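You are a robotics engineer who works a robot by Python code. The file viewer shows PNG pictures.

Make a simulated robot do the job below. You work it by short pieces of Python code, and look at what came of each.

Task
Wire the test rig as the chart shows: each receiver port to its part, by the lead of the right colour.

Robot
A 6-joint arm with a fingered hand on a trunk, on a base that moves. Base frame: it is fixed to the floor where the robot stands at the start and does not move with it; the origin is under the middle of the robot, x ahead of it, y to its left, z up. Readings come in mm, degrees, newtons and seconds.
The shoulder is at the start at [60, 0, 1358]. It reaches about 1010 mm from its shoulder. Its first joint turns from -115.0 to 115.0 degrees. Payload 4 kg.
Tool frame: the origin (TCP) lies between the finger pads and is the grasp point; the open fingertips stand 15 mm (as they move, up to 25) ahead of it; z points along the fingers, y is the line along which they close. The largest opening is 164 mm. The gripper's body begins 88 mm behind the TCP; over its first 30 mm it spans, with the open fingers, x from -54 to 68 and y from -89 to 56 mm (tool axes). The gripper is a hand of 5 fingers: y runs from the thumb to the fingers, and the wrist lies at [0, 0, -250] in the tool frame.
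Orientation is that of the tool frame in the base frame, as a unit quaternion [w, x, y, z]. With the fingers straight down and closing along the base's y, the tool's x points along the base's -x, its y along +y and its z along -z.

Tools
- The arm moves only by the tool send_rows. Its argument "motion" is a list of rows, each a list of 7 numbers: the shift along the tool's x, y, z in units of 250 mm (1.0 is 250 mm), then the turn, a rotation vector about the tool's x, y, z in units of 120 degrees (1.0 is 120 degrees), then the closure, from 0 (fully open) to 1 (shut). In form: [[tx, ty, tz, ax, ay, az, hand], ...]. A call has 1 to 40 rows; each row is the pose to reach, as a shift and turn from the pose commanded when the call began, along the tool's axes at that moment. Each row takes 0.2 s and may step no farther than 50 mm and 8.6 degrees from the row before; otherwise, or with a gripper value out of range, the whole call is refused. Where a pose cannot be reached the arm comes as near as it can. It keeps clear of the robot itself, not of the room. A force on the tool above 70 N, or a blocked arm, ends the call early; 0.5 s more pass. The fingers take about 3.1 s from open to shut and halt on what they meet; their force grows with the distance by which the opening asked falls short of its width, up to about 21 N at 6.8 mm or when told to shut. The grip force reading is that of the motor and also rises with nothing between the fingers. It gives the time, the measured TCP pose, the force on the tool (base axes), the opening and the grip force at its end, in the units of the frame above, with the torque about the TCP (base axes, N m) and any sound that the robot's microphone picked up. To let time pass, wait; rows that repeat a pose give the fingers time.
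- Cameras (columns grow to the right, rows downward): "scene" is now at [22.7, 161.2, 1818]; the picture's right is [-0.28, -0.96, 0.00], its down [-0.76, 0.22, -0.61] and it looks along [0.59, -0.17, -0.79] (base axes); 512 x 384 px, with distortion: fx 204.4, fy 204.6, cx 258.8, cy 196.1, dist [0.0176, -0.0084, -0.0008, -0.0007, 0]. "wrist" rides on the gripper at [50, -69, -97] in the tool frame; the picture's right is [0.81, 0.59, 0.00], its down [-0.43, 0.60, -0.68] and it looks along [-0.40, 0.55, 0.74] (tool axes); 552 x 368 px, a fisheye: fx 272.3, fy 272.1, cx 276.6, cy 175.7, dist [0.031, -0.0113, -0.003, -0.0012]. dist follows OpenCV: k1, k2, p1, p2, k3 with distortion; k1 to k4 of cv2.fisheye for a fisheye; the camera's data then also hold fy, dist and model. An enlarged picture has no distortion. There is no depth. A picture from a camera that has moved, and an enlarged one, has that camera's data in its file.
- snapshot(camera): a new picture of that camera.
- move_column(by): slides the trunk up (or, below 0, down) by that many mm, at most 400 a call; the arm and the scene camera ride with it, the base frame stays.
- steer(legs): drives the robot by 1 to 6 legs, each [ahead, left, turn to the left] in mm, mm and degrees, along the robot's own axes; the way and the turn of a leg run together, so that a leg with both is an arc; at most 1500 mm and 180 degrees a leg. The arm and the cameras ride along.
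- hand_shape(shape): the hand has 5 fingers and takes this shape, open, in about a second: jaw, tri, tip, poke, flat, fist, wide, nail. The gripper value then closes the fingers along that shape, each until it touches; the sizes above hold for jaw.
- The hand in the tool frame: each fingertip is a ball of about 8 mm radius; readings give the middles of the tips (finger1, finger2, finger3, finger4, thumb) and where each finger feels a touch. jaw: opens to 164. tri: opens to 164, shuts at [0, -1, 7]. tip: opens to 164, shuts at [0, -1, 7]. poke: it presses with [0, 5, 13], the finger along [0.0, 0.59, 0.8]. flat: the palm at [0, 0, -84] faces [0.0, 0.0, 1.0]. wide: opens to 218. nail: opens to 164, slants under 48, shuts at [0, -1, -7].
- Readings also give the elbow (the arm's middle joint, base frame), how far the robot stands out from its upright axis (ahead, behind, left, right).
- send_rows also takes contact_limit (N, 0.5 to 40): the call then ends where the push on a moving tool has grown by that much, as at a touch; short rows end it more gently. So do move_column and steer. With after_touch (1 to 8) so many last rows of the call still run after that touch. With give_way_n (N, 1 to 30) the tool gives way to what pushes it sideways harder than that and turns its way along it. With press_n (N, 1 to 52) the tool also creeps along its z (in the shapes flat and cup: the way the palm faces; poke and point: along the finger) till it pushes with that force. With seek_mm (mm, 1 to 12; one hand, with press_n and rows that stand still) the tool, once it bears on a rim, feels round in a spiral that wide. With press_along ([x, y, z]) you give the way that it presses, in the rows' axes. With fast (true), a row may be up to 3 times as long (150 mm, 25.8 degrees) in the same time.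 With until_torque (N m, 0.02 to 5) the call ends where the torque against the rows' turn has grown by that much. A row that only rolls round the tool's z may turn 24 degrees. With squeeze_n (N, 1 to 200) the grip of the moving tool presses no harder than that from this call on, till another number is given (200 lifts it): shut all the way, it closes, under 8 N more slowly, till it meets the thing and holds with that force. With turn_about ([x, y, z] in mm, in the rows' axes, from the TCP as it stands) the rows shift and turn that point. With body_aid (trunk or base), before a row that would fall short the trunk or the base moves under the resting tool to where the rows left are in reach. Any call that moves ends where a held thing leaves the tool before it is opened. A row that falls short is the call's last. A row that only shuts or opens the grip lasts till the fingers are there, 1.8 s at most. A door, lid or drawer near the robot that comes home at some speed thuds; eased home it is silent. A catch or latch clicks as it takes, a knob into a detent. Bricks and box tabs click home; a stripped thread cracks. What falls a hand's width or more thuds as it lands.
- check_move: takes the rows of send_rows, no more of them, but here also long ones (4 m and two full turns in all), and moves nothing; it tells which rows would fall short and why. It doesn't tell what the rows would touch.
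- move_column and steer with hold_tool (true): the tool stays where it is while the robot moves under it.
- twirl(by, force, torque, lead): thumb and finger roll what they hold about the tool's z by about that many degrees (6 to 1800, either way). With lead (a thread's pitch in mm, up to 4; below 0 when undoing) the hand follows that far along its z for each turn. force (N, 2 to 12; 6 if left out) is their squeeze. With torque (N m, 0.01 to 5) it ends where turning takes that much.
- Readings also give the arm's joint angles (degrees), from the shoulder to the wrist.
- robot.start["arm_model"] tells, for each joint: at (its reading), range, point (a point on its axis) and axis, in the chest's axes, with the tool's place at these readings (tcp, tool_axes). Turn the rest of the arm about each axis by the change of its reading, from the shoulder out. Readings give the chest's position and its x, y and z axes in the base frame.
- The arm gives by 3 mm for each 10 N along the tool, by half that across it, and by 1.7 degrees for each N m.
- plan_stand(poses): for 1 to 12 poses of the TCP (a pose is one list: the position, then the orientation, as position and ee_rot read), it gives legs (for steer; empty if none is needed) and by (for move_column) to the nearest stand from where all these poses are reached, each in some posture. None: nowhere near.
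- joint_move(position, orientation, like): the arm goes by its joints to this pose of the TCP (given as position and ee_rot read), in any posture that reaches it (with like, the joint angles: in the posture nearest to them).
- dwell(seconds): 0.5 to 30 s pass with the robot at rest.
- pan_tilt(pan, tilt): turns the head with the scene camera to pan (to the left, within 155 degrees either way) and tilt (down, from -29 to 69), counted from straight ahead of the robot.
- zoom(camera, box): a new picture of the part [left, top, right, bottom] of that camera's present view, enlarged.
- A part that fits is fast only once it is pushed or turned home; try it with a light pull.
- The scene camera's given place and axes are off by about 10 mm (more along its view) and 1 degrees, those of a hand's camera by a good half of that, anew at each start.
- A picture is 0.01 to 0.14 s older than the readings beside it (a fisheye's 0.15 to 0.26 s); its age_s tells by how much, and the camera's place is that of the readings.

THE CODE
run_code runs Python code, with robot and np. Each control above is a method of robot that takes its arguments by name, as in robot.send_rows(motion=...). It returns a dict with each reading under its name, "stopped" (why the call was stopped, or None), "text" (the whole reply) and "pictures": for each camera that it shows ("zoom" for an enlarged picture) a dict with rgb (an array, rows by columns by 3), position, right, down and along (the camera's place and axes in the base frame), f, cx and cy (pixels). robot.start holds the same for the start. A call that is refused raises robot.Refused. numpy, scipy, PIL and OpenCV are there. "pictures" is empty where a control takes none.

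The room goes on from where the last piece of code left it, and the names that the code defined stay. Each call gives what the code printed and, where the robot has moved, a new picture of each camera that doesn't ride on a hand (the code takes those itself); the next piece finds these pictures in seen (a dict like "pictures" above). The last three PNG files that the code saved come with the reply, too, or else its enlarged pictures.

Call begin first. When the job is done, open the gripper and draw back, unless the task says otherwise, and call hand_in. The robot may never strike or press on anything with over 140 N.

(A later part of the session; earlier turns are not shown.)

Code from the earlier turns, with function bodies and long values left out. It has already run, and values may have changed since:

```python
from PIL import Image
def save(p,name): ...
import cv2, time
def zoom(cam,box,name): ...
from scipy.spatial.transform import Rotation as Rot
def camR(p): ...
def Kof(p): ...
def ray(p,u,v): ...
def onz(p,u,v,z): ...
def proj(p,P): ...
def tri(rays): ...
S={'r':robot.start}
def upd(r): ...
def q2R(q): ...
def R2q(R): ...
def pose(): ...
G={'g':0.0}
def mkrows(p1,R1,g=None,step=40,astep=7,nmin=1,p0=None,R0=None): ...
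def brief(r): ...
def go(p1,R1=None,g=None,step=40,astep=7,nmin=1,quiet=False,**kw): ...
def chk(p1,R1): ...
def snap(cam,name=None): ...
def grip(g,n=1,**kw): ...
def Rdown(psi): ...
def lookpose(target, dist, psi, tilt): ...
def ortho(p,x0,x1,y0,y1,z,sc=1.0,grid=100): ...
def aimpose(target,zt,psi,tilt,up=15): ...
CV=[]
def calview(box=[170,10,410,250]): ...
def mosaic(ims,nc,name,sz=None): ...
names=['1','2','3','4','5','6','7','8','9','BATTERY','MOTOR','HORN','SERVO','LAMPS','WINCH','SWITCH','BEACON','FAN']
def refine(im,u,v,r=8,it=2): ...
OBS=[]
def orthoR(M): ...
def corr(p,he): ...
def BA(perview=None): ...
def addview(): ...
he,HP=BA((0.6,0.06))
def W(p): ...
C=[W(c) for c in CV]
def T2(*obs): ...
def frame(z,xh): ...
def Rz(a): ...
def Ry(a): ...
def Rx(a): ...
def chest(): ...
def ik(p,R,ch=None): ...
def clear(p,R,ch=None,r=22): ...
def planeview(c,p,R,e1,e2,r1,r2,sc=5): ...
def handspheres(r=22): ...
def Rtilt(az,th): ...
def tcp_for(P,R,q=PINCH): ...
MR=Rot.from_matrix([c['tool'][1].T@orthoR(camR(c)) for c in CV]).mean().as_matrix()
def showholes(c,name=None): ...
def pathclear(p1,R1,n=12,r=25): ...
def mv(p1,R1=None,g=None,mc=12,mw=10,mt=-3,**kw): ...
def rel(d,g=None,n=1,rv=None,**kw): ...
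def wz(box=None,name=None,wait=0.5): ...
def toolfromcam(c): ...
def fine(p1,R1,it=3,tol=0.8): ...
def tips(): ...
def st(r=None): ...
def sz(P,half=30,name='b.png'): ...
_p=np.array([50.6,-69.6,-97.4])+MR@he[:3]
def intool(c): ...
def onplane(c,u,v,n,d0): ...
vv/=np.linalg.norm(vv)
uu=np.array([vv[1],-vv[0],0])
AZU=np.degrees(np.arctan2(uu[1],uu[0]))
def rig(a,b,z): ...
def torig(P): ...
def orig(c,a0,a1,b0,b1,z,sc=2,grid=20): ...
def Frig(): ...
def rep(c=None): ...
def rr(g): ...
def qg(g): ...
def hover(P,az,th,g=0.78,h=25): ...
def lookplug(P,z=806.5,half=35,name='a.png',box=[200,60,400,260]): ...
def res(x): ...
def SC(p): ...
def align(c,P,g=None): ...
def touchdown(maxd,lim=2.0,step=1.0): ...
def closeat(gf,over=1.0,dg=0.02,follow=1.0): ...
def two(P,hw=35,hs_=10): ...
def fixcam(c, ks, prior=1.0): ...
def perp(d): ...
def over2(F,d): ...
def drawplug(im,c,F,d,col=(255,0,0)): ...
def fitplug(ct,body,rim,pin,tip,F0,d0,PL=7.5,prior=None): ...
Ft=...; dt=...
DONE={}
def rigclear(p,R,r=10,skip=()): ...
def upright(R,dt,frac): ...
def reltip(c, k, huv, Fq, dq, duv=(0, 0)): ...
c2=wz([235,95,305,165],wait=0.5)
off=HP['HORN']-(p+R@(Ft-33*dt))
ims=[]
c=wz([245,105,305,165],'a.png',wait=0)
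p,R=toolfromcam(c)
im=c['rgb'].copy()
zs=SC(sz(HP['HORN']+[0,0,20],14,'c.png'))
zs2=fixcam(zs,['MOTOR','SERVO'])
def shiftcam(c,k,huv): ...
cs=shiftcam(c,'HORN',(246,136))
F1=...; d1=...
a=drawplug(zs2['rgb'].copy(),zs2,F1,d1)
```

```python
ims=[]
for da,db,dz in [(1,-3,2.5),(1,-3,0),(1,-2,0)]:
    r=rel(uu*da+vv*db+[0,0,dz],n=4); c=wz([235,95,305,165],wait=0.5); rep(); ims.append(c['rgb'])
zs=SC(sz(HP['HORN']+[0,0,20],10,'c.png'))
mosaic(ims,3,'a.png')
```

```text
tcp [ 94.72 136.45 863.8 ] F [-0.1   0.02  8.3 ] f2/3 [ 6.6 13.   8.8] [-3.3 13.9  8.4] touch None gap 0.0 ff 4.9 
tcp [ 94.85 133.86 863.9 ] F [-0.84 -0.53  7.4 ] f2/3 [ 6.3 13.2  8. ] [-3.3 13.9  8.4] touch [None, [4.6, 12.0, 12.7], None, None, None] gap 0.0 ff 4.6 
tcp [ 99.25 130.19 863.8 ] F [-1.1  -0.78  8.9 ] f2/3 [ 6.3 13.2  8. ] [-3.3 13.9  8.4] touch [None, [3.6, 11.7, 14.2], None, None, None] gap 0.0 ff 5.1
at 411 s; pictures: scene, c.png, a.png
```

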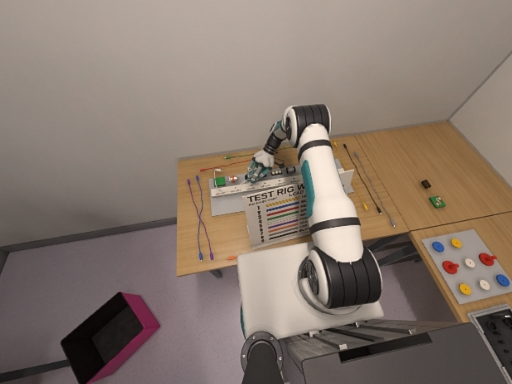

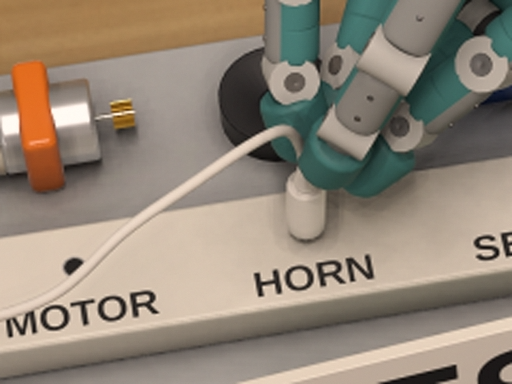

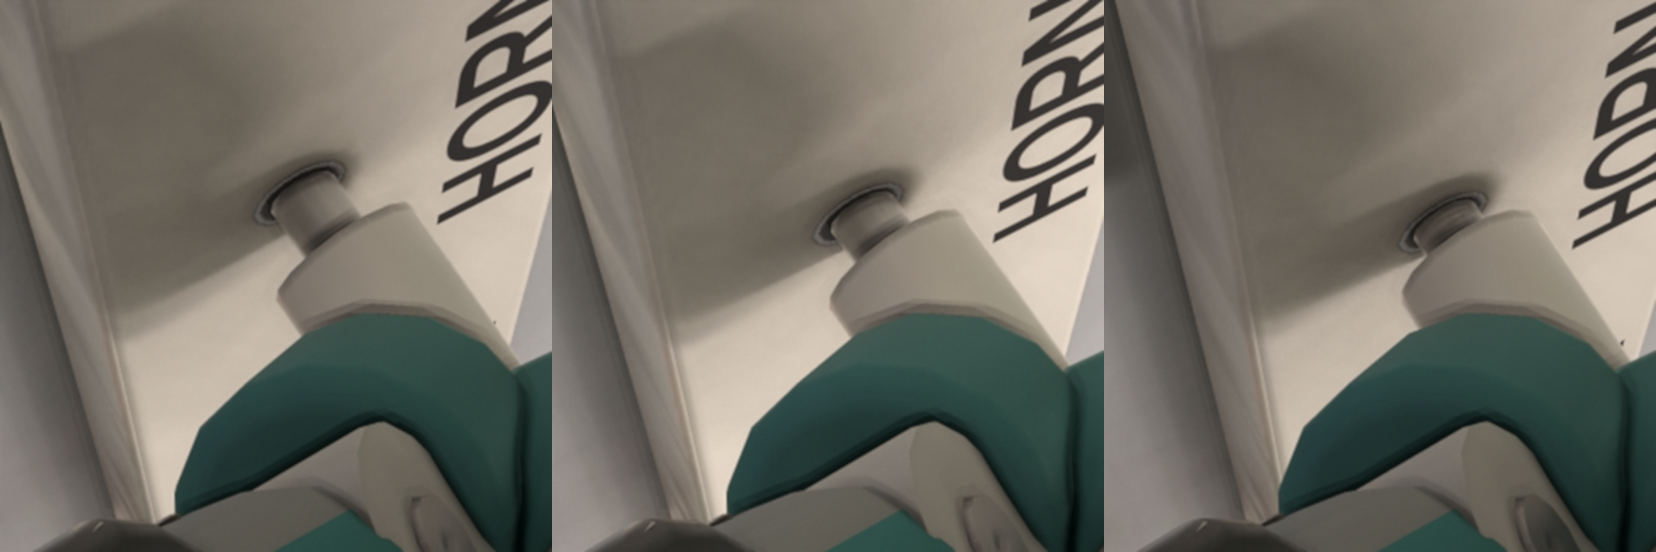

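```python
ims=[]
for i in range(3):
    r=rel([0,0,-2],n=4); c=wz([235,95,305,165],wait=0.5); rep(); ims.append(c['rgb'])
    print([l for l in r['text'].split('\n') if not l.split(':')[0] in robot.start or 'sound' in l])
mosaic(ims,3,'a.png')
```

```text
tcp [ 97.15 130.88 862.3 ] F [-0.56  0.23  6.8 ] f2/3 [ 6.3 13.2  8. ] [-3.3 13.9  8.4] touch [None, [3.2, 12.6, 13.3], None, None, None] gap 0.0 ff 5.2 
['touch: [-, [4.3, 10.8, 13.6], -, -, -]', "joints allow a turn about the tool's z of: [310.0, -30.0]"]
tcp [ 97.68 131.88 859.9 ] F [0.36 0.23 6.6 ] f2/3 [ 6.3 13.2  8. ] [-3.3 13.9  8.4] touch [None, [4.2, 11.5, 12.5], None, None, None] gap 0.0 ff 4.8 
['touch: [-, [5.0, 11.8, 13.0], -, -, -]', "joints allow a turn about the tool's z of: [310.0, -30.0]", 'heard: snap']
tcp [ 96.58 131.52 859.1 ] F [ 0.65  1.49 11.4 ] f2/3 [ 6.3 13.2  8. ] [-3.3 13.9  8.4] touch [None, [3.9, 12.4, 14.5], None, None, None] gap 0.0 ff 5.0 
['touch: [-, [4.1, 12.4, 14.2], -, -, -]', "joints allow a turn about the tool's z of: [310.0, -30.0]"]
at 419 s; pictures: scene, a.png
```

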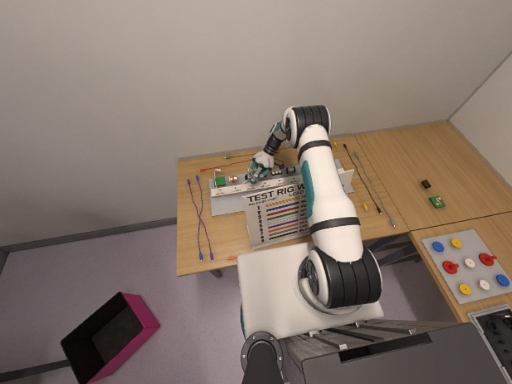

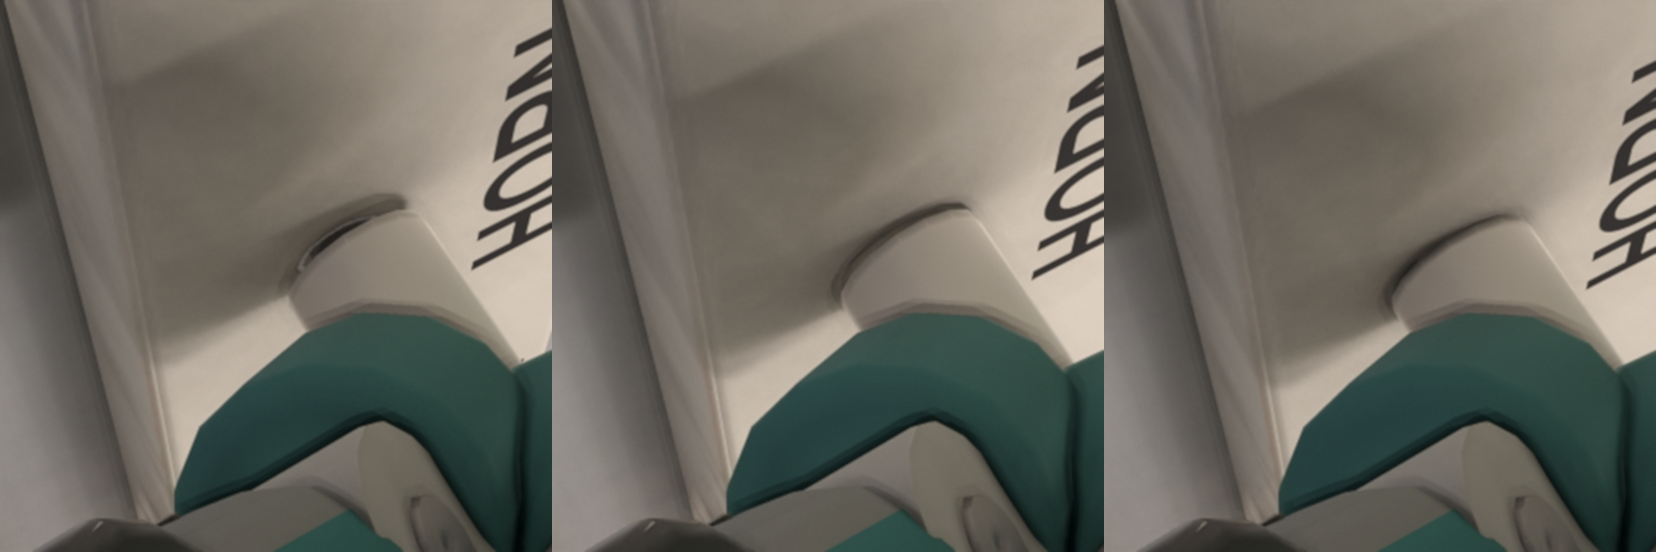

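```python
_upd0=upd
def upd(r):
    if 'position' in r: S['r']=r
    for l in r.get('text','').split('\n'):
        if l.startswith('heard'): print('   >>',l); S['heard']=l
    return r
DONE['HORN']='white'
rel([0,0,3.5],n=2); grip(0.86,3); R=pose()[1]
rel(-R[:,1]*8+[0,0,12],n=4); rel(-R[:,1]*25+[0,0,35],n=4); rep()
mv(rig(150,60,1000),Rtilt(AZU-90,0),g=0.5)
zs=SC(sz(rig(120,250,830),45,'a.png'))
```

```text
tcp [106.92 109.37 883.3 ] F [-0.86  0.71 -0.2 ] f2/3 [10.4 15.7  6.4] [-11.1  17.1   6.8] touch None gap 22.5 ff 0.2
at 428 s; pictures: scene, a.png
```

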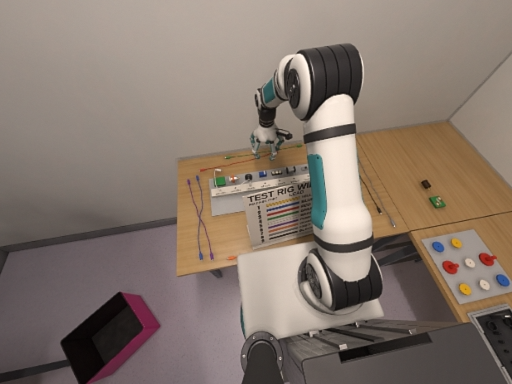

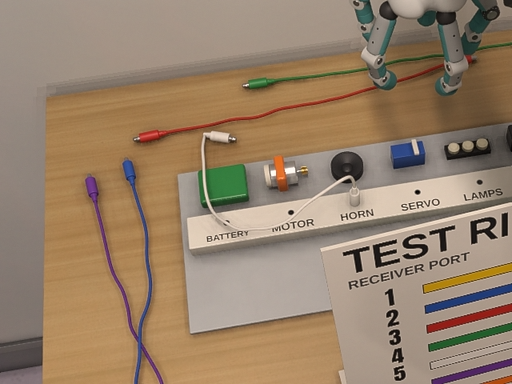

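```python
mv(rig(200,270,960),Rtilt(AZU-90,0),g=0.3)
cA=wz([220,20,400,200])
mv(rig(200,330,960),Rtilt(AZU+150,0))
cB=wz([220,20,400,200])
mosaic([cA['rgb'],cB['rgb'],orig(cA,170,280,250,360,805.5,552/110,10)[:552,:552],orig(cB,170,280,250,360,805.5,552/110,10)[:552,:552]],2,'a.png')
```

```text
at 435 s; pictures: scene, a.png
```

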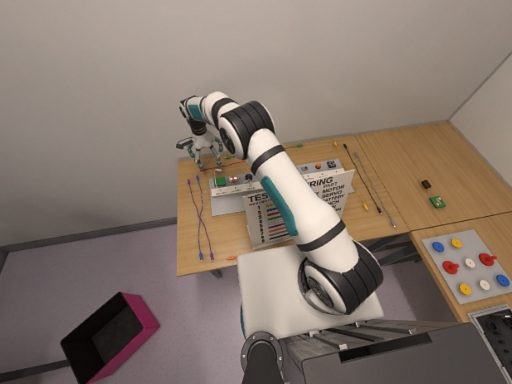

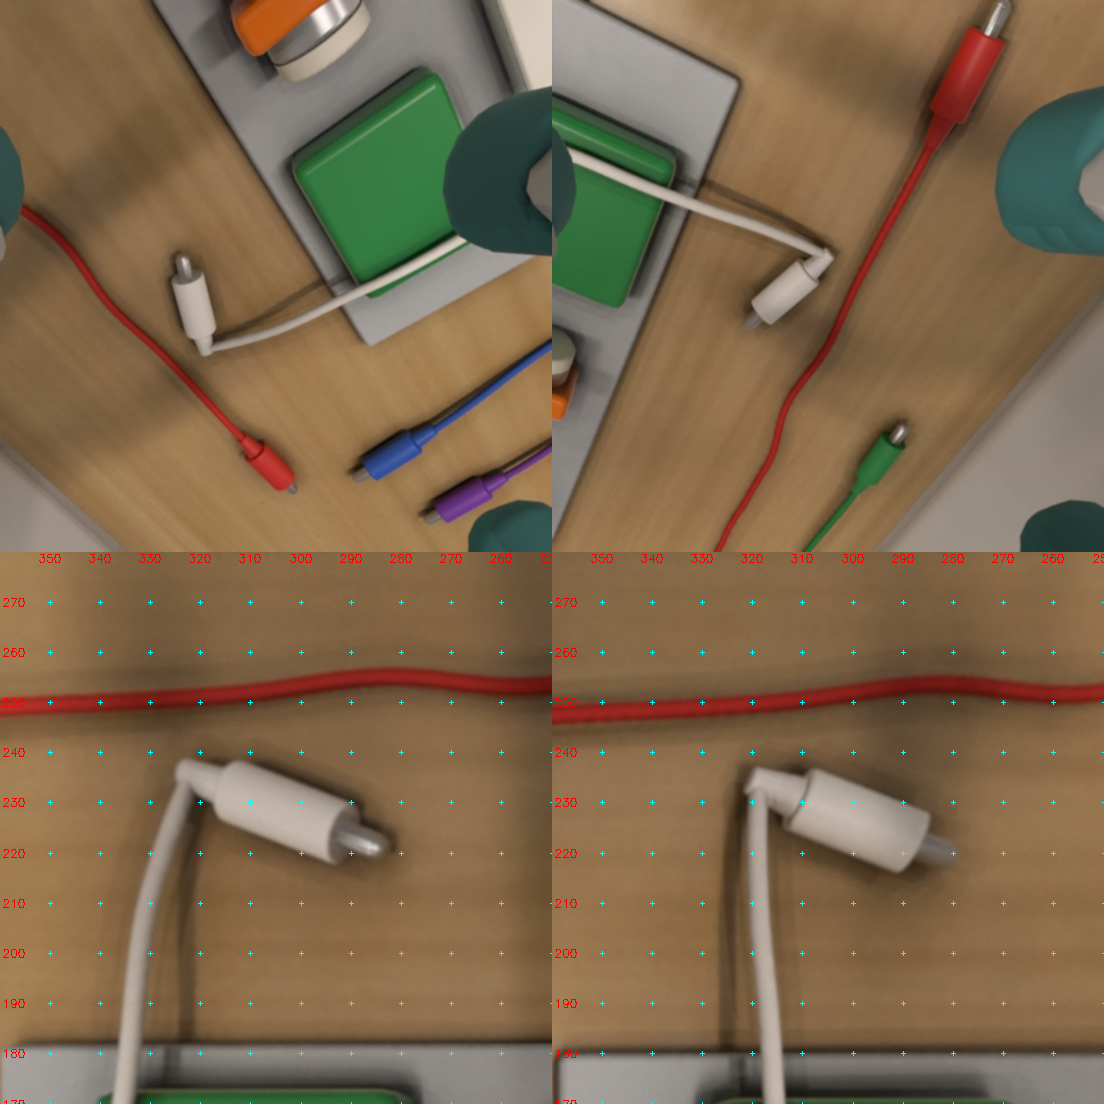

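```python
def T2v(*obs):
    P,e=tri([ray(c_,u,v) for c_,u,v in obs]); return torig(P),np.round(e,1)
print('joint',T2v((cA,206,350),(cB,828-552,256)))
print('white pin tip',T2v((cA,182,256),(cB,748-552,326)))
print('red tip',T2v((cA,296,491),(cB,1002-552,3)))
print('red neck',T2v((cA,243,438),(cB,932-552,147)))
print('plate corner',T2v((cA,368,345),(cB,739-552,78)))
def sweep(c1,c2,a0,a1,b0,b1,zs):
    out=[]
    for z in zs:
        I=[cv2.cvtColor(orig(c_,a0,a1,b0,b1,z,3,1e5),cv2.COLOR_RGB2GRAY).astype(np.float32) for c_ in (c1,c2)]
        I=[cv2.GaussianBlur(i,(0,0),1.5)-cv2.GaussianBlur(i,(0,0),8) for i in I]
        out.append(float((I[0]*I[1]).sum()/np.sqrt((I[0]**2).sum()*(I[1]**2).sum())))
    return np.round(out,2)
print(toolfromcam(cA)[0],toolfromcam(cB)[0])
for i,j in [(4,5),(4,7),(5,6),(1,4),(1,7),(0,7),(3,7)]:
    zz=np.arange(790,812,1.0); s_=sweep(C[i],C[j],-75,-45,0,120,zz); print(i,j,zz[s_.argmax()],s_.max())
```

```text
joint (array([234.13, 320.52, 809.34]), array([0.5, 0.5]))
white pin tip (array([219.29, 282.42, 809.52]), array([0.3, 0.3]))
red tip (array([242.23, 409.39, 809.75]), array([0.5, 0.5]))
red neck (array([246.39, 367.72, 809.51]), array([0., 0.]))
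plate corner (array([180.21, 359.27, 804.98]), array([0.8, 0.8]))
[789.19 401.84 960.27] [772.16 460.03 962.9 ]
4 5 811.0 0.75
4 7 793.0 0.67
5 6 801.0 0.47
1 4 794.0 0.45
1 7 811.0 0.45
0 7 791.0 0.32
3 7 802.0 0.57
at 435 s; pictures: none, as the robot has not moved
```

```python
def autoobs(skip=('HORN',)):
    z=calview([150,0,430,280]); i=len(CV)-1; c=W(z); vis=z['rgb'].copy(); n=0
    for k in names:
        if k in skip or k in DONE: continue
        d=(HP[k]-c['position'])@c['along']
        if d<60 or d>420: continue
        u,v=proj(c,HP[k]); rad=3.3*c['f']/d
        if not(20<u<532 and 20<v<532): continue
        uv=refine(z['rgb'],u,v,r=int(rad*1.7+4),it=4)
        if uv is None or np.hypot(uv[0]-u,uv[1]-v)>rad*1.3+2: continue
        r_=int(rad*1.7+4); ui,vi=int(uv[0]),int(uv[1]); w=z['rgb'][vi-r_:vi+r_+1,ui-r_:ui+r_+1].astype(float)
        border=np.vstack([w[0],w[-1],w[:,0],w[:,-1]]); bg=np.median(border,0); cen=w[r_,r_]
        if np.percentile(np.linalg.norm(border-bg,axis=1),92)>22 or np.linalg.norm(cen-bg)<35: continue
        OBS.append((i,k,*uv)); n+=1; cv2.circle(vis,(ui,vi),r_,(255,0,0),1)
    return vis
V=[]
mv(rig(150,100,1000),Rtilt(AZU+90,0),g=0.0)
for (a,b,z),az,th in [((110,30,960),90,40),((70,-90,960),80,-38),((110,-40,950),120,25)]:
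    mv(rig(a,b,z),Rtilt(AZU+az,th)); V.append(autoobs())
mv(rig(150,0,1000),Rtilt(AZU+180,0)); mv(rig(150,0,1000),Rtilt(AZU-90,0))
for (a,b,z),az,th in [((110,-60,960),-90,40),((70,20,970),-75,-38),((70,-150,950),-80,-35)]:
    mv(rig(a,b,z),Rtilt(AZU+az,th)); V.append(autoobs())
mosaic(V,3,'a.png')
```

```text
at 461 s; pictures: scene, a.png
```

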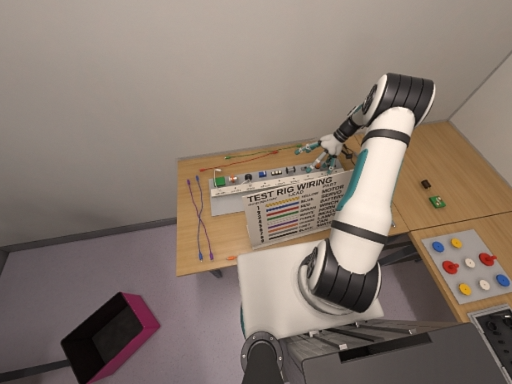

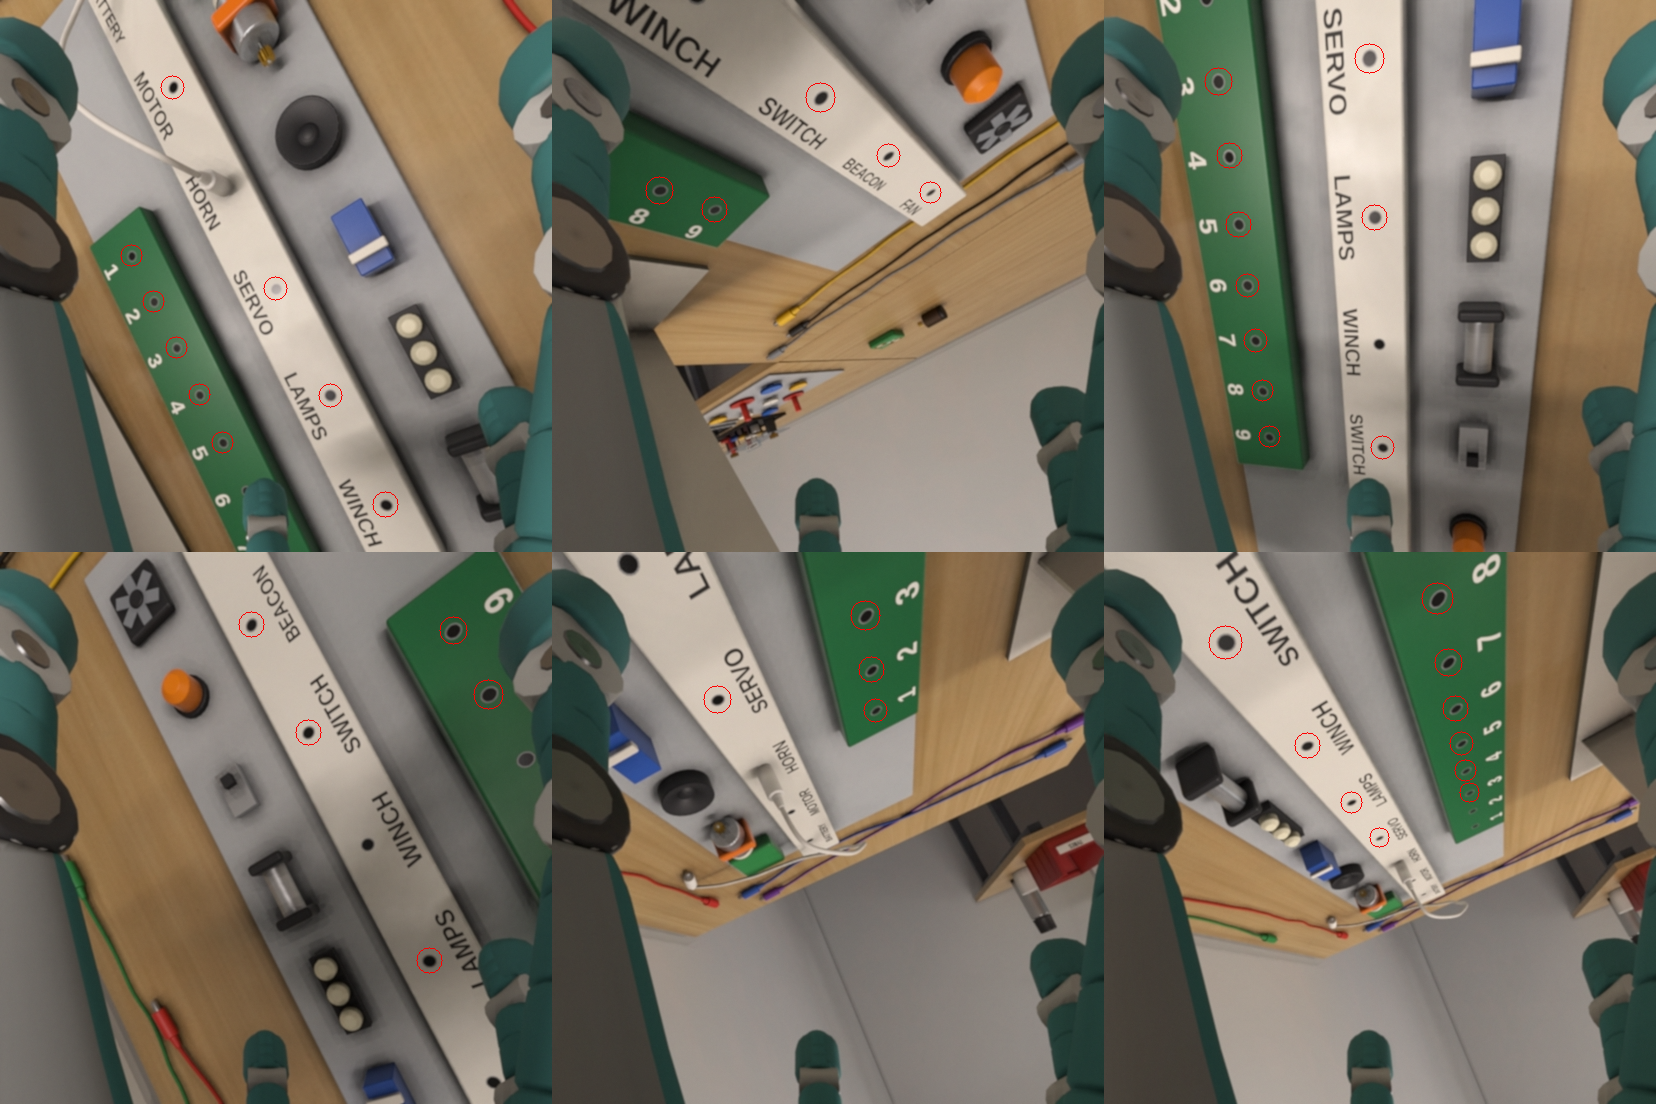

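```python
he_old=he.copy(); HP_old=dict(HP)
he2,HP2=BA((0.7,0.07))
print(torig(np.array([HP2[k] for k in names])))
print(np.array([50.6,-69.6,-97.4])+MR@he2[:3], _p)
```

```text
rms px 0.10910914144983869
he [-8.3  -2.22 -2.14  0.6  -0.59 -0.09]
sd [0.37 0.47 0.59 0.04 0.07 0.09 0.41 0.4  0.72]
[[-0.93 -0.28 -0.09  0.03 -0.05 -0.02]
 [ 0.    0.16 -0.19 -0.01  0.01 -0.  ]
 [ 0.76  0.11  0.11 -0.03  0.07 -0.04]
 [-0.66  0.02 -0.52 -0.01 -0.02 -0.03]
 [ 0.1   0.36  0.35 -0.03 -0.01  0.08]
 [ 0.13 -1.19  0.28  0.05 -0.02  0.05]
 [ 0.24 -0.24 -0.5   0.   -0.01  0.08]
 [ 0.35 -0.04 -0.28 -0.    0.05 -0.04]
 [ 0.13  1.57  0.87 -0.04  0.03 -0.02]
 [ 0.15 -0.77  0.01  0.01  0.02 -0.01]
 [-0.47 -0.07 -0.26  0.03 -0.02 -0.  ]
 [-0.2  -0.38  0.35  0.01  0.   -0.01]
 [-0.51  0.18 -0.14  0.   -0.   -0.  ]
 [-0.15  0.72  0.18 -0.01 -0.03  0.06]
 [-0.65 -0.17  0.49 -0.01 -0.06  0.01]
 [ 0.25 -0.23 -0.49  0.03  0.01 -0.02]
 [ 0.2   0.16  0.11 -0.01  0.01 -0.  ]
 [ 1.76  0.01 -0.55  0.02  0.05 -0.01]
 [-0.05  0.36  0.34 -0.02 -0.02 -0.01]]
[[  -0.05  151.75  825.73]
 [  -0.05  113.77  825.68]
 [   0.03   75.84  825.67]
 [   0.08   37.95  825.67]
 [   0.11   -0.11  825.69]
 [   0.12  -38.04  825.77]
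 [   0.14  -76.09  825.83]
 [   0.21 -114.14  825.94]
 [   0.3  -151.98  826.17]
 [  85.92  304.12  825.46]
 [  85.92  228.    825.63]
 [  86.02  151.93  825.68]
 [  86.04   75.89  825.85]
 [  86.1    -0.14  826.01]
 [  86.16  -76.07  826.02]
 [  86.25 -151.99  826.03]
 [  86.32 -228.02  825.91]
 [  86.42 -303.94  825.84]]
[ 45.7  -76.97 -97.46] [ 45.57 -77.07 -96.98]
at 461 s; pictures: none, as the robot has not moved
```

```python
he=he2; _R=MR@Rot.from_rotvec(np.radians(he[3:])).as_matrix(); _p=np.array([50.6,-69.6,-97.4])+MR@he[:3]
for k in names:
    t=torig(HP2[k]); HP[k]=rig(t[0],t[1],825.8)
mv(rig(150,0,1000),Rtilt(AZU-90,0),g=0.84)
mv(rig(190,280,980),Rtilt(AZU-60,0))
Pc=rig(220.7,321.9,813.7); azc=AZU-4
R=Rtilt(azc,27); print(clear(tcp_for(Pc,R,qg(.84)),R), rigclear(tcp_for(Pc,R,qg(.84)),R,20))
Rw=hover(Pc,azc,27,g=0.84,h=22)
c=wz([200,60,400,260]); im=c['rgb'].copy()
for P in [Pc,rig(234.1,320.5,809.3),rig(197,324,821)]: cv2.circle(im,tuple(proj(c,P).astype(int).tolist()),5,(255,0,0),1)
Image.fromarray(im).save('a.png')
```

```text
{'q': array([ -29.,   70.,   71.,  -43.,   21., -110.]), 'm': 60.1, 'chart': 133.0, 'wall': 84.0, 'table': 4.8} [(8.3, 'battery', 9), (23.0, 'plate', 7), (24.9, 'motor', 9)]
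at 469 s; pictures: scene, a.png
```

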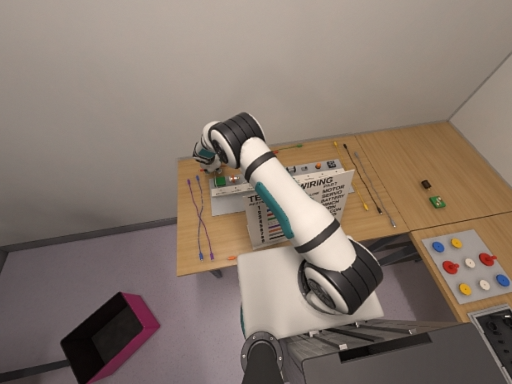

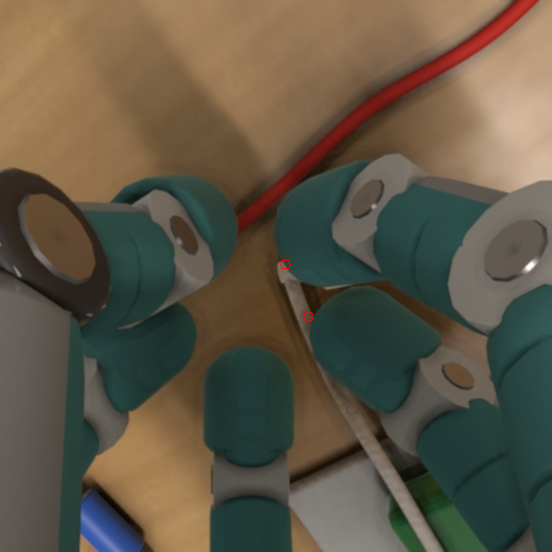

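```python
p,R=toolfromcam(c); m=p+R@qg(G['g']); d=Pc+[0,0,-1]+vv*0.5-m; print(d)
r=rel([d[0],d[1],0]); r=rel([0,0,d[2]],n=10,contact_limit=3); rep()
c0=wz([220,80,380,240])
closeat(0.96,over=0); c1=wz([220,80,380,240],wait=0); rep()
grip(1.0,2)
rel([0,0,60],n=10); c2=wz([220,80,380,240]); st()
mosaic([c0['rgb'],c1['rgb'],c2['rgb']],3,'a.png'); zs=SC(sz(tips()[1],30,'b.png'))
```

```text
[  1.19  -0.01 -22.04]
tcp [235.33 321.67 831.5 ] F [0.1 0.9 2. ] f2/3 [11.5 16.6  5.4] [-11.9  17.4   6.8] touch [None, [12.1, 14.6, 15.1], None, None, None] gap 27.1 ff 0.0 stopped in row 10: the force on the tool changed by as much as was asked; the commanded pose now lies on the row's line, as far along as the tool got
tcp [227.91 321.51 827.9 ] F [0.22 0.05 1.3 ] f2/3 [ 6.  10.   7.1] [-6.9 10.2  6.6] touch None gap 6.8 ff 0.0 
pos [802.8, 459.4, 887.4] F [0.7, -0.4, 0.5] gap 0.0 ff 20.9 
 tips [[8.5, -3.9, 11.7], [2.3, 1.2, 8.8], [-5.5, 6.7, 10.5], [-8.0, -3.2, 10.7], [-0.9, -8.1, 9.0]] 
 touch None
at 480 s; pictures: scene, a.png, b.png
```

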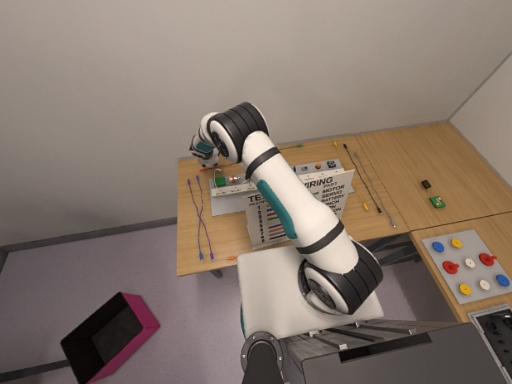

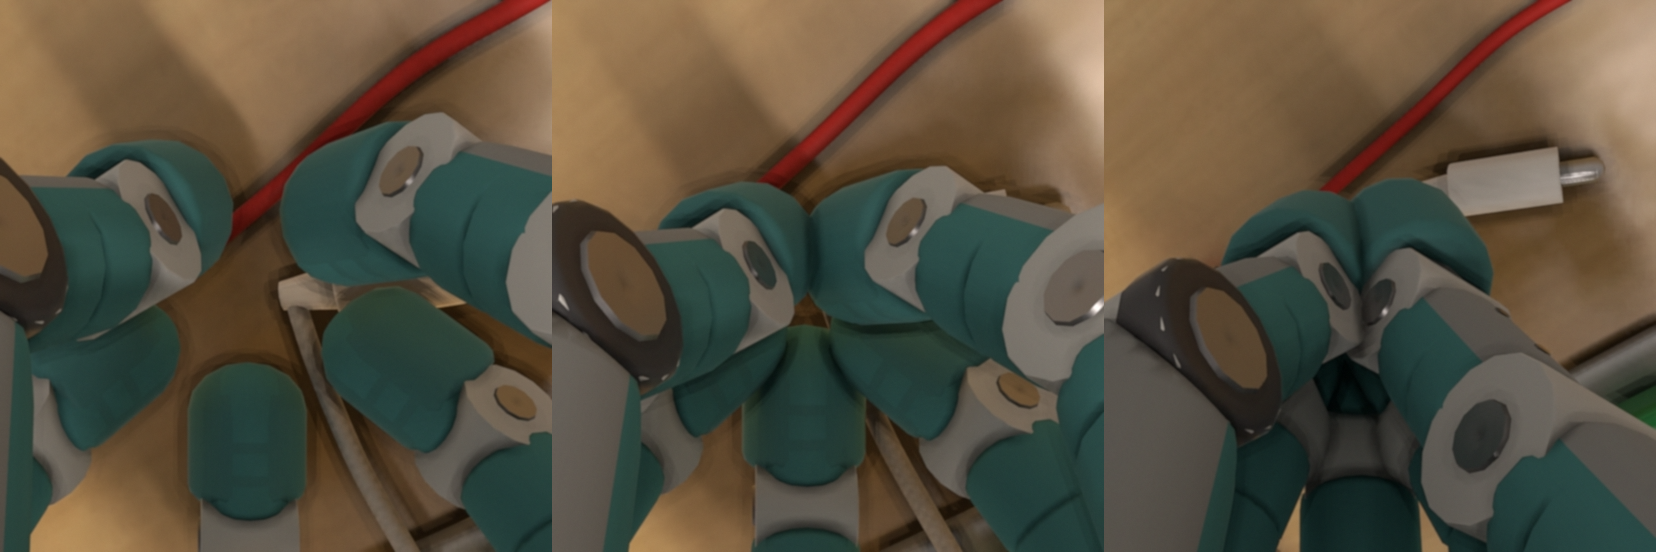

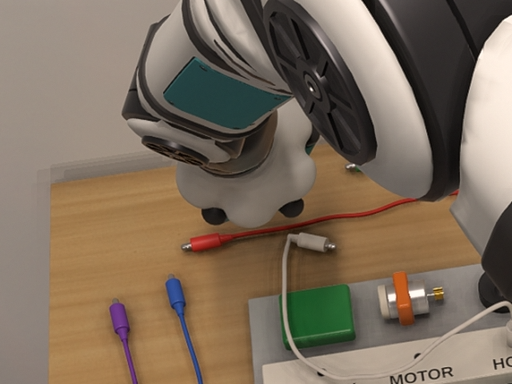

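```python
grip(0.84,3)
Pc=rig(211,322.8,816.5)
mv(tcp_for(Pc+[0,0,20],Rw,qg(.84)),Rw); c=wz([200,60,400,260]); im=c['rgb'].copy()
for P in [Pc,rig(234.1,320.5,809.3),rig(197,324,821)]: cv2.circle(im,tuple(proj(c,P).astype(int).tolist()),5,(255,0,0),1)
p,R=toolfromcam(c); m=p+R@qg(G['g']); d=Pc+[0,0,-2]-m; print(d)
r=rel([d[0],d[1],0]); r=rel([0,0,d[2]],n=10,contact_limit=3); c0=wz([220,80,380,240]); rep(); print(torig(tips()[1:3]))
mosaic([im,c0['rgb']],2,'a.png')
```

```text
[  2.75  -1.24 -20.82]
tcp [225.08 318.98 831.2 ] F [-0.08  0.12  0.4 ] f2/3 [11.8 17.7  6.5] [-13.   16.8   6.5] touch None gap 26.2 ff 0.1 
[[211.42 308.17 817.36]
 [214.13 332.84 817.73]]
at 489 s; pictures: scene, a.png
```

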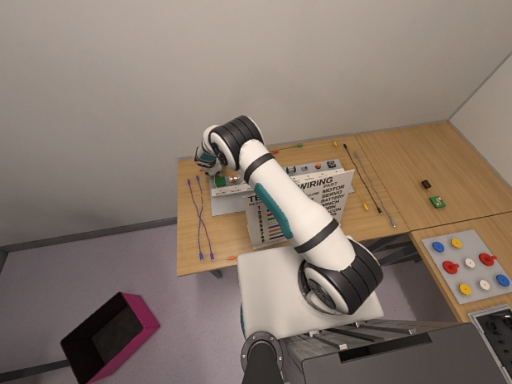

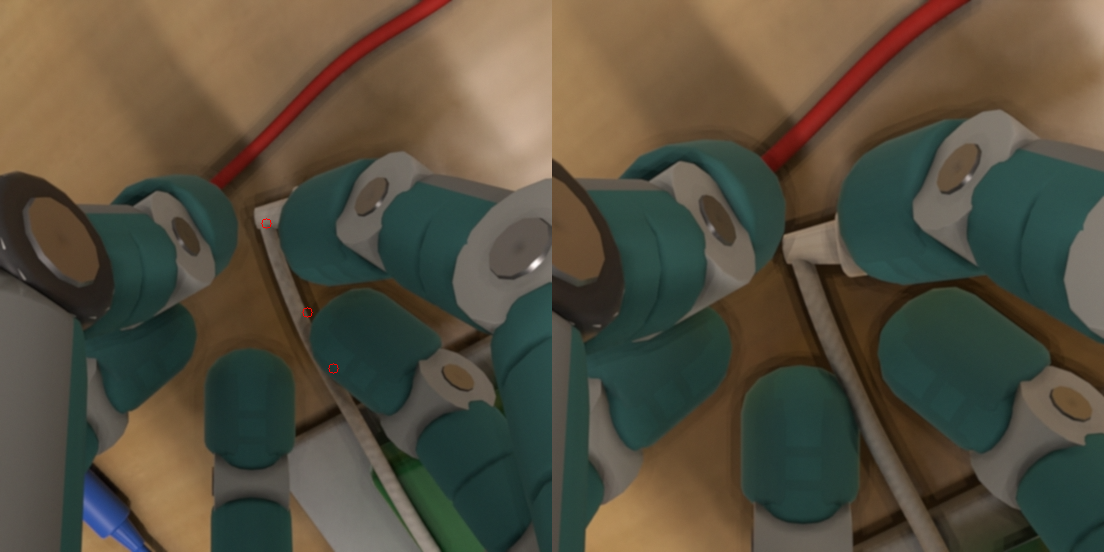

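```python
r=rel(vv*2+[0,0,-3.5],n=3,contact_limit=4); rep(); print(torig(tips()[1:3]))
closeat(0.96,over=0); c1=wz([220,80,380,240],wait=0.5); rep(); print(torig(tips()[1:3]))
grip(1.0,2)
rel([0,0,60],n=10); c2=wz([220,80,380,240]); st()
mosaic([c1['rgb'],c2['rgb']],2,'a.png'); zs=SC(sz(tips()[1],30,'b.png'))
```

```text
tcp [225.3  319.95 825.6 ] F [1.28 0.22 1.  ] f2/3 [11.8 17.7  6.5] [-13.   16.8   6.5] touch None gap 26.2 ff 0.1 
[[211.64 309.14 811.77]
 [214.31 333.81 812.16]]
tcp [218.32 323.08 823.8 ] F [0.24 0.15 0.7 ] f2/3 [ 7.8 10.5  8.2] [-8.8 10.3  8.4] touch None gap 5.8 ff 0.0 
[[212.13 315.71 811.73]
 [213.68 332.24 811.61]]
pos [793.9, 455.6, 884.1] F [0.6, 0.0, 0.4] gap 0.1 ff 20.8 
 tips [[6.8, -4.3, 11.3], [5.0, 6.1, 10.6], [-5.9, 5.6, 10.2], [-6.8, -4.0, 11.1], [0.2, -10.1, 9.4]] 
 touch None
at 498 s; pictures: scene, a.png, b.png
```

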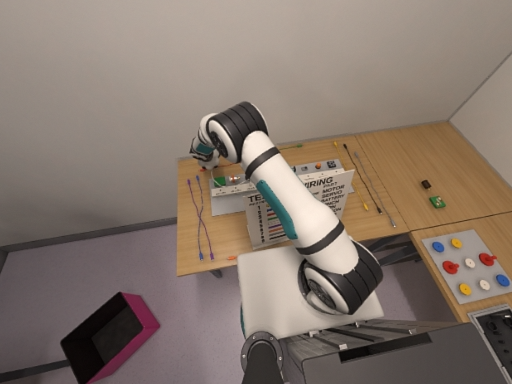

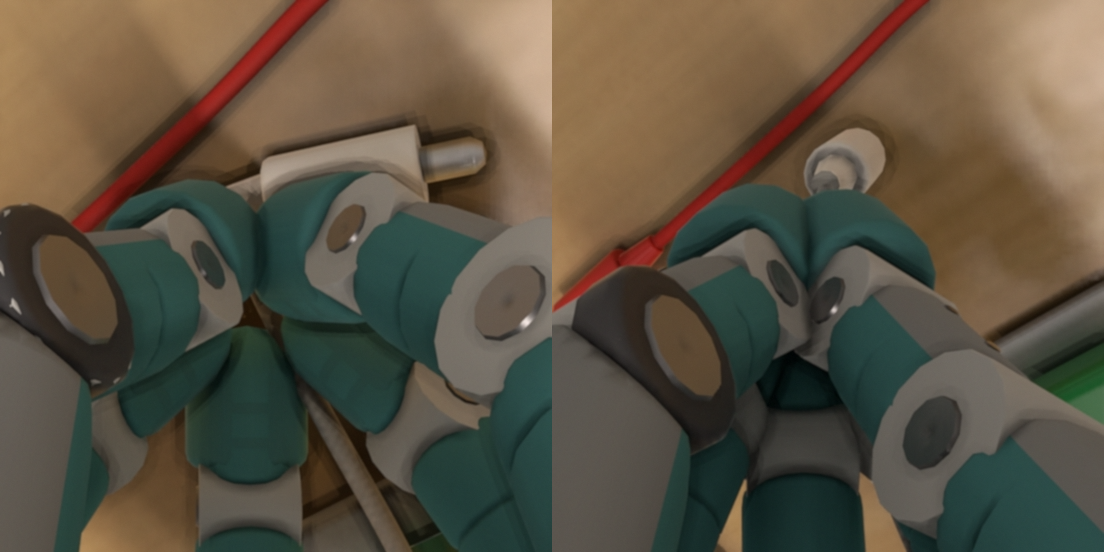

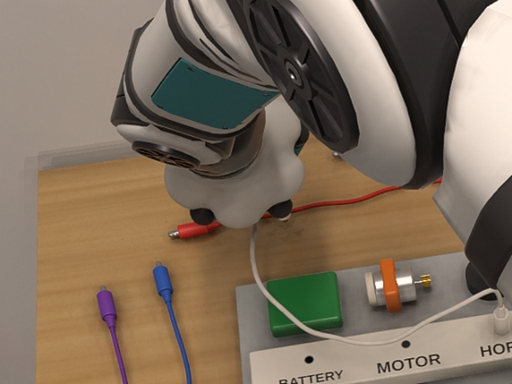

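```python
rel([0,0,25],n=4); c1=wz([240,80,360,200])
R=Rtilt(AZU-40,0); mv(rig(190,250,935),R,astep=5); c2=wz([240,80,360,200],wait=1); st()
mosaic([c1['rgb'],c2['rgb']],2,'a.png'); zs=SC(sz(tips()[1]+[0,0,-30],30,'b.png'))
```

```text
pos [781.5, 382.9, 934.4] F [0.4, -0.5, -0.5] gap 0.1 ff 21.0 
 tips [[6.8, -4.3, 11.3], [4.9, 4.9, 11.6], [-6.4, 4.7, 10.8], [-6.8, -4.0, 11.1], [0.2, -10.1, 9.4]] 
 touch None
at 507 s; pictures: scene, a.png, b.png
```

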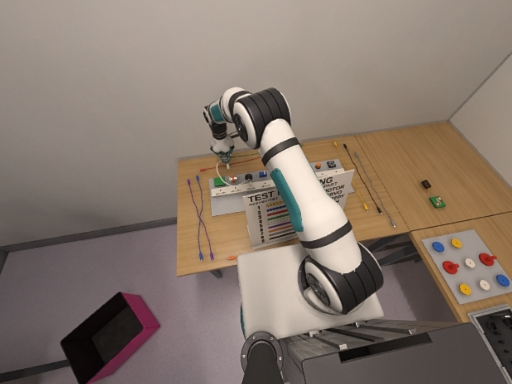

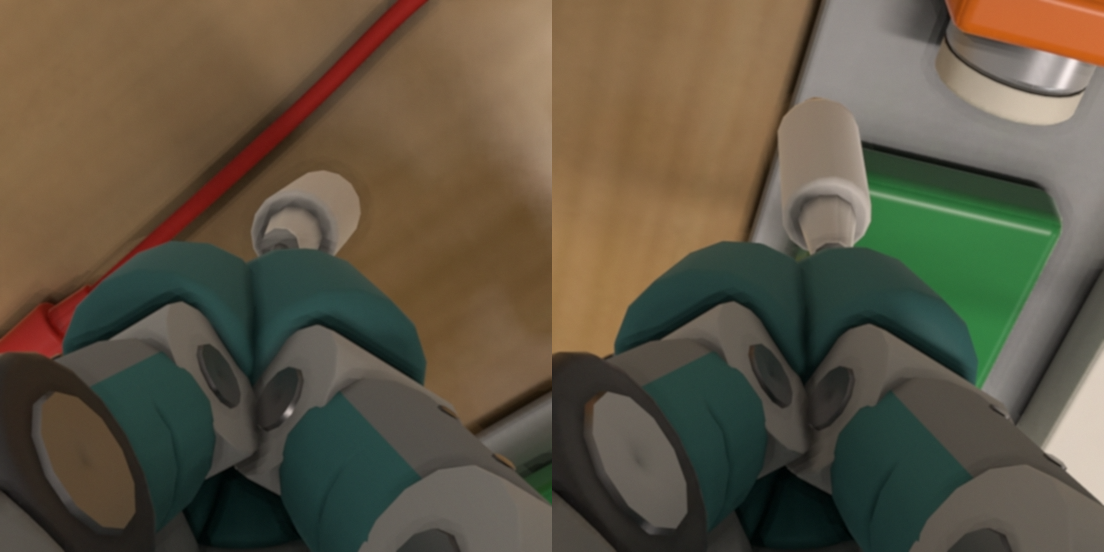

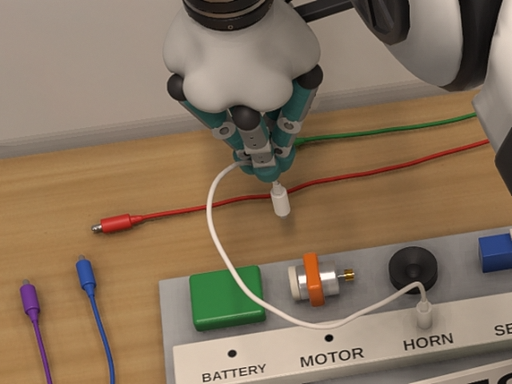

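```python
R=Rtilt(AZU-90,0)
mv(rig(190,150,1020),Rtilt(AZU-70,0),step=25,astep=5)
mv(rig(222,-115,905),R,step=25,astep=5)
c1=wz([220,60,380,220])
R2=Rtilt(AZU-90,35)
mv(rig(222,-105,868),R,step=10)
mv(rig(222,-40,826),R2,step=10,astep=4)
c2=wz([220,60,380,220]); rep()
mosaic([c1['rgb'],c2['rgb']],2,'a.png'); zs=SC(sz(rig(180,50,830),55,'b.png'))
```

```text
tcp [222.39 -40.28 826.  ] F [-0.25  0.26  0.1 ] f2/3 [5.5 4.3 9.3] [-6.2  6.3 11.1] touch None gap 0.1 ff 21.5
at 520 s; pictures: scene, a.png, b.png
```

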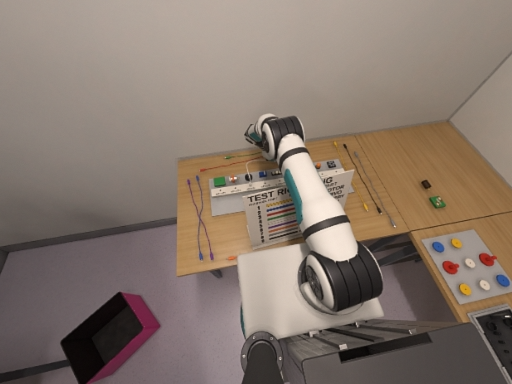

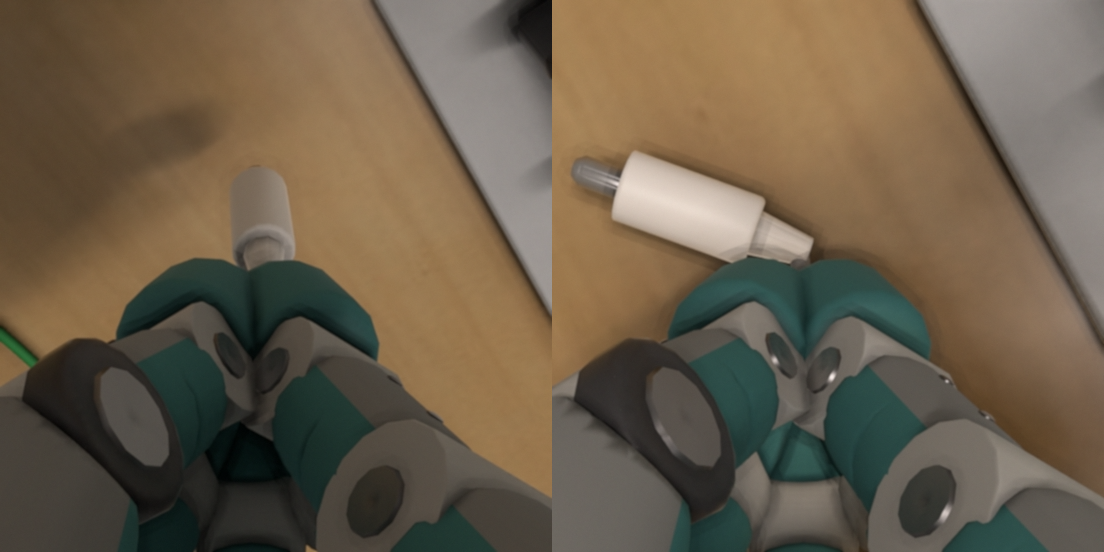

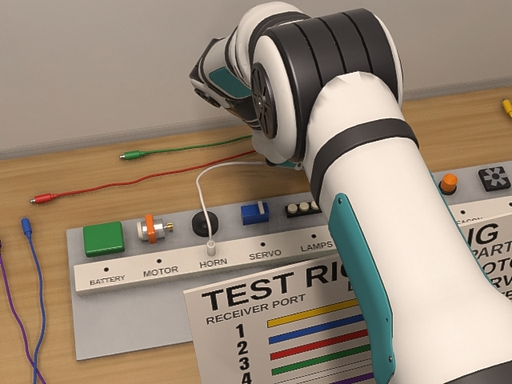

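```python
R2=Rtilt(AZU-72,35)
mv(rig(222,-50,885),R2,step=10)
mv(rig(215,-130,885),R2,step=10)
c1=wz([220,60,380,220]); rep()
d=rig(215,-130,885)-rig(86,152,860); print(np.linalg.norm(d)); d/=np.linalg.norm(d); DD=d
r=rel(d*45,n=22,contact_limit=1.8); c2=wz([220,60,380,220]); rep(); print(S['r']['mean force'])
mosaic([c1['rgb'],c2['rgb']],2,'a.png'); zs=SC(sz(rig(150,80,830),45,'b.png'))
```

```text
tcp [ 216.36 -131.21  884.9 ] F [-1.93 -0.38  0.4 ] f2/3 [5.5 4.3 9.3] [-6.2  6.3 11.1] touch None gap 0.1 ff 20.8 
311.11091269834947
tcp [ 231.83 -166.42  889.  ] F [-0.71  1.39 -0.4 ] f2/3 [5.5 4.3 9.3] [-6.2  6.3 11.1] touch None gap 0.1 ff 21.3 
[-0.79, 0.75, -0.31]
at 533 s; pictures: scene, a.png, b.png
```

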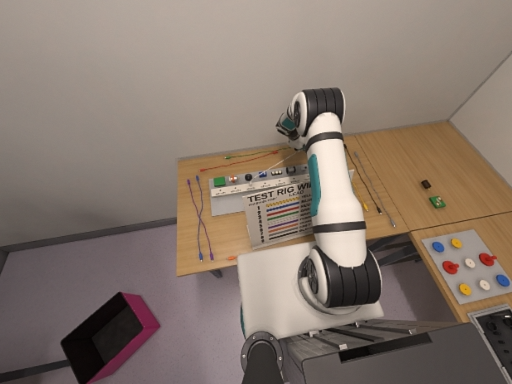

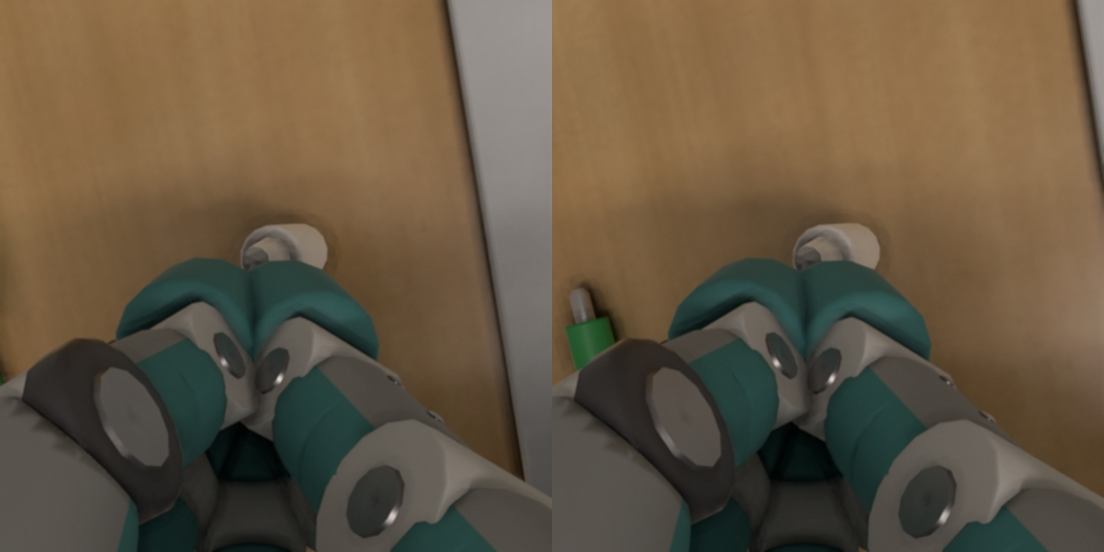

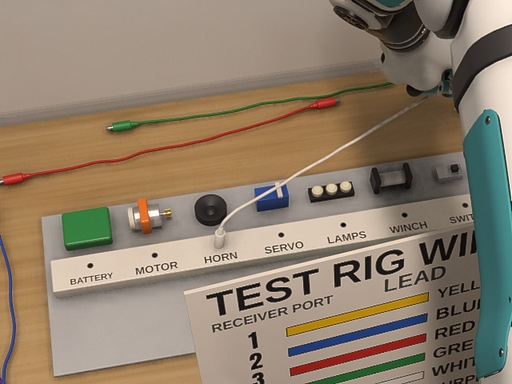

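```python
grip(0.955,3); c0=wz([220,60,380,220]); rep(); st()
r=rel(DD*10,n=10,contact_limit=2.0); c1=wz([220,60,380,220]); rep(); print(S['r']['mean force'])
mosaic([c0['rgb'],c1['rgb']],2,'a.png')
```

```text
tcp [ 231.91 -166.54  888.9 ] F [-0.15  1.16  1.3 ] f2/3 [ 6.8 10.2  6.3] [-6.7 10.1  7.5] touch None gap 7.0 ff 0.0 
pos [915.2, -15.4, 888.9] F [-0.4, 1.1, 1.3] gap 7.0 ff 0.0 
 tips [[11.7, -4.5, 7.9], [6.8, 10.2, 6.3], [-6.7, 10.1, 7.5], [-13.1, -4.3, 6.3], [0.1, -11.8, 6.8]] 
 touch None 
tcp [ 234.63 -175.78  887.6 ] F [-0.45  1.64 -0.8 ] f2/3 [ 6.8 10.2  6.3] [-6.7 10.1  7.5] touch None gap 7.7 ff 0.0 
[-1.07, 1.64, 0.33]
at 540 s; pictures: scene, a.png
```

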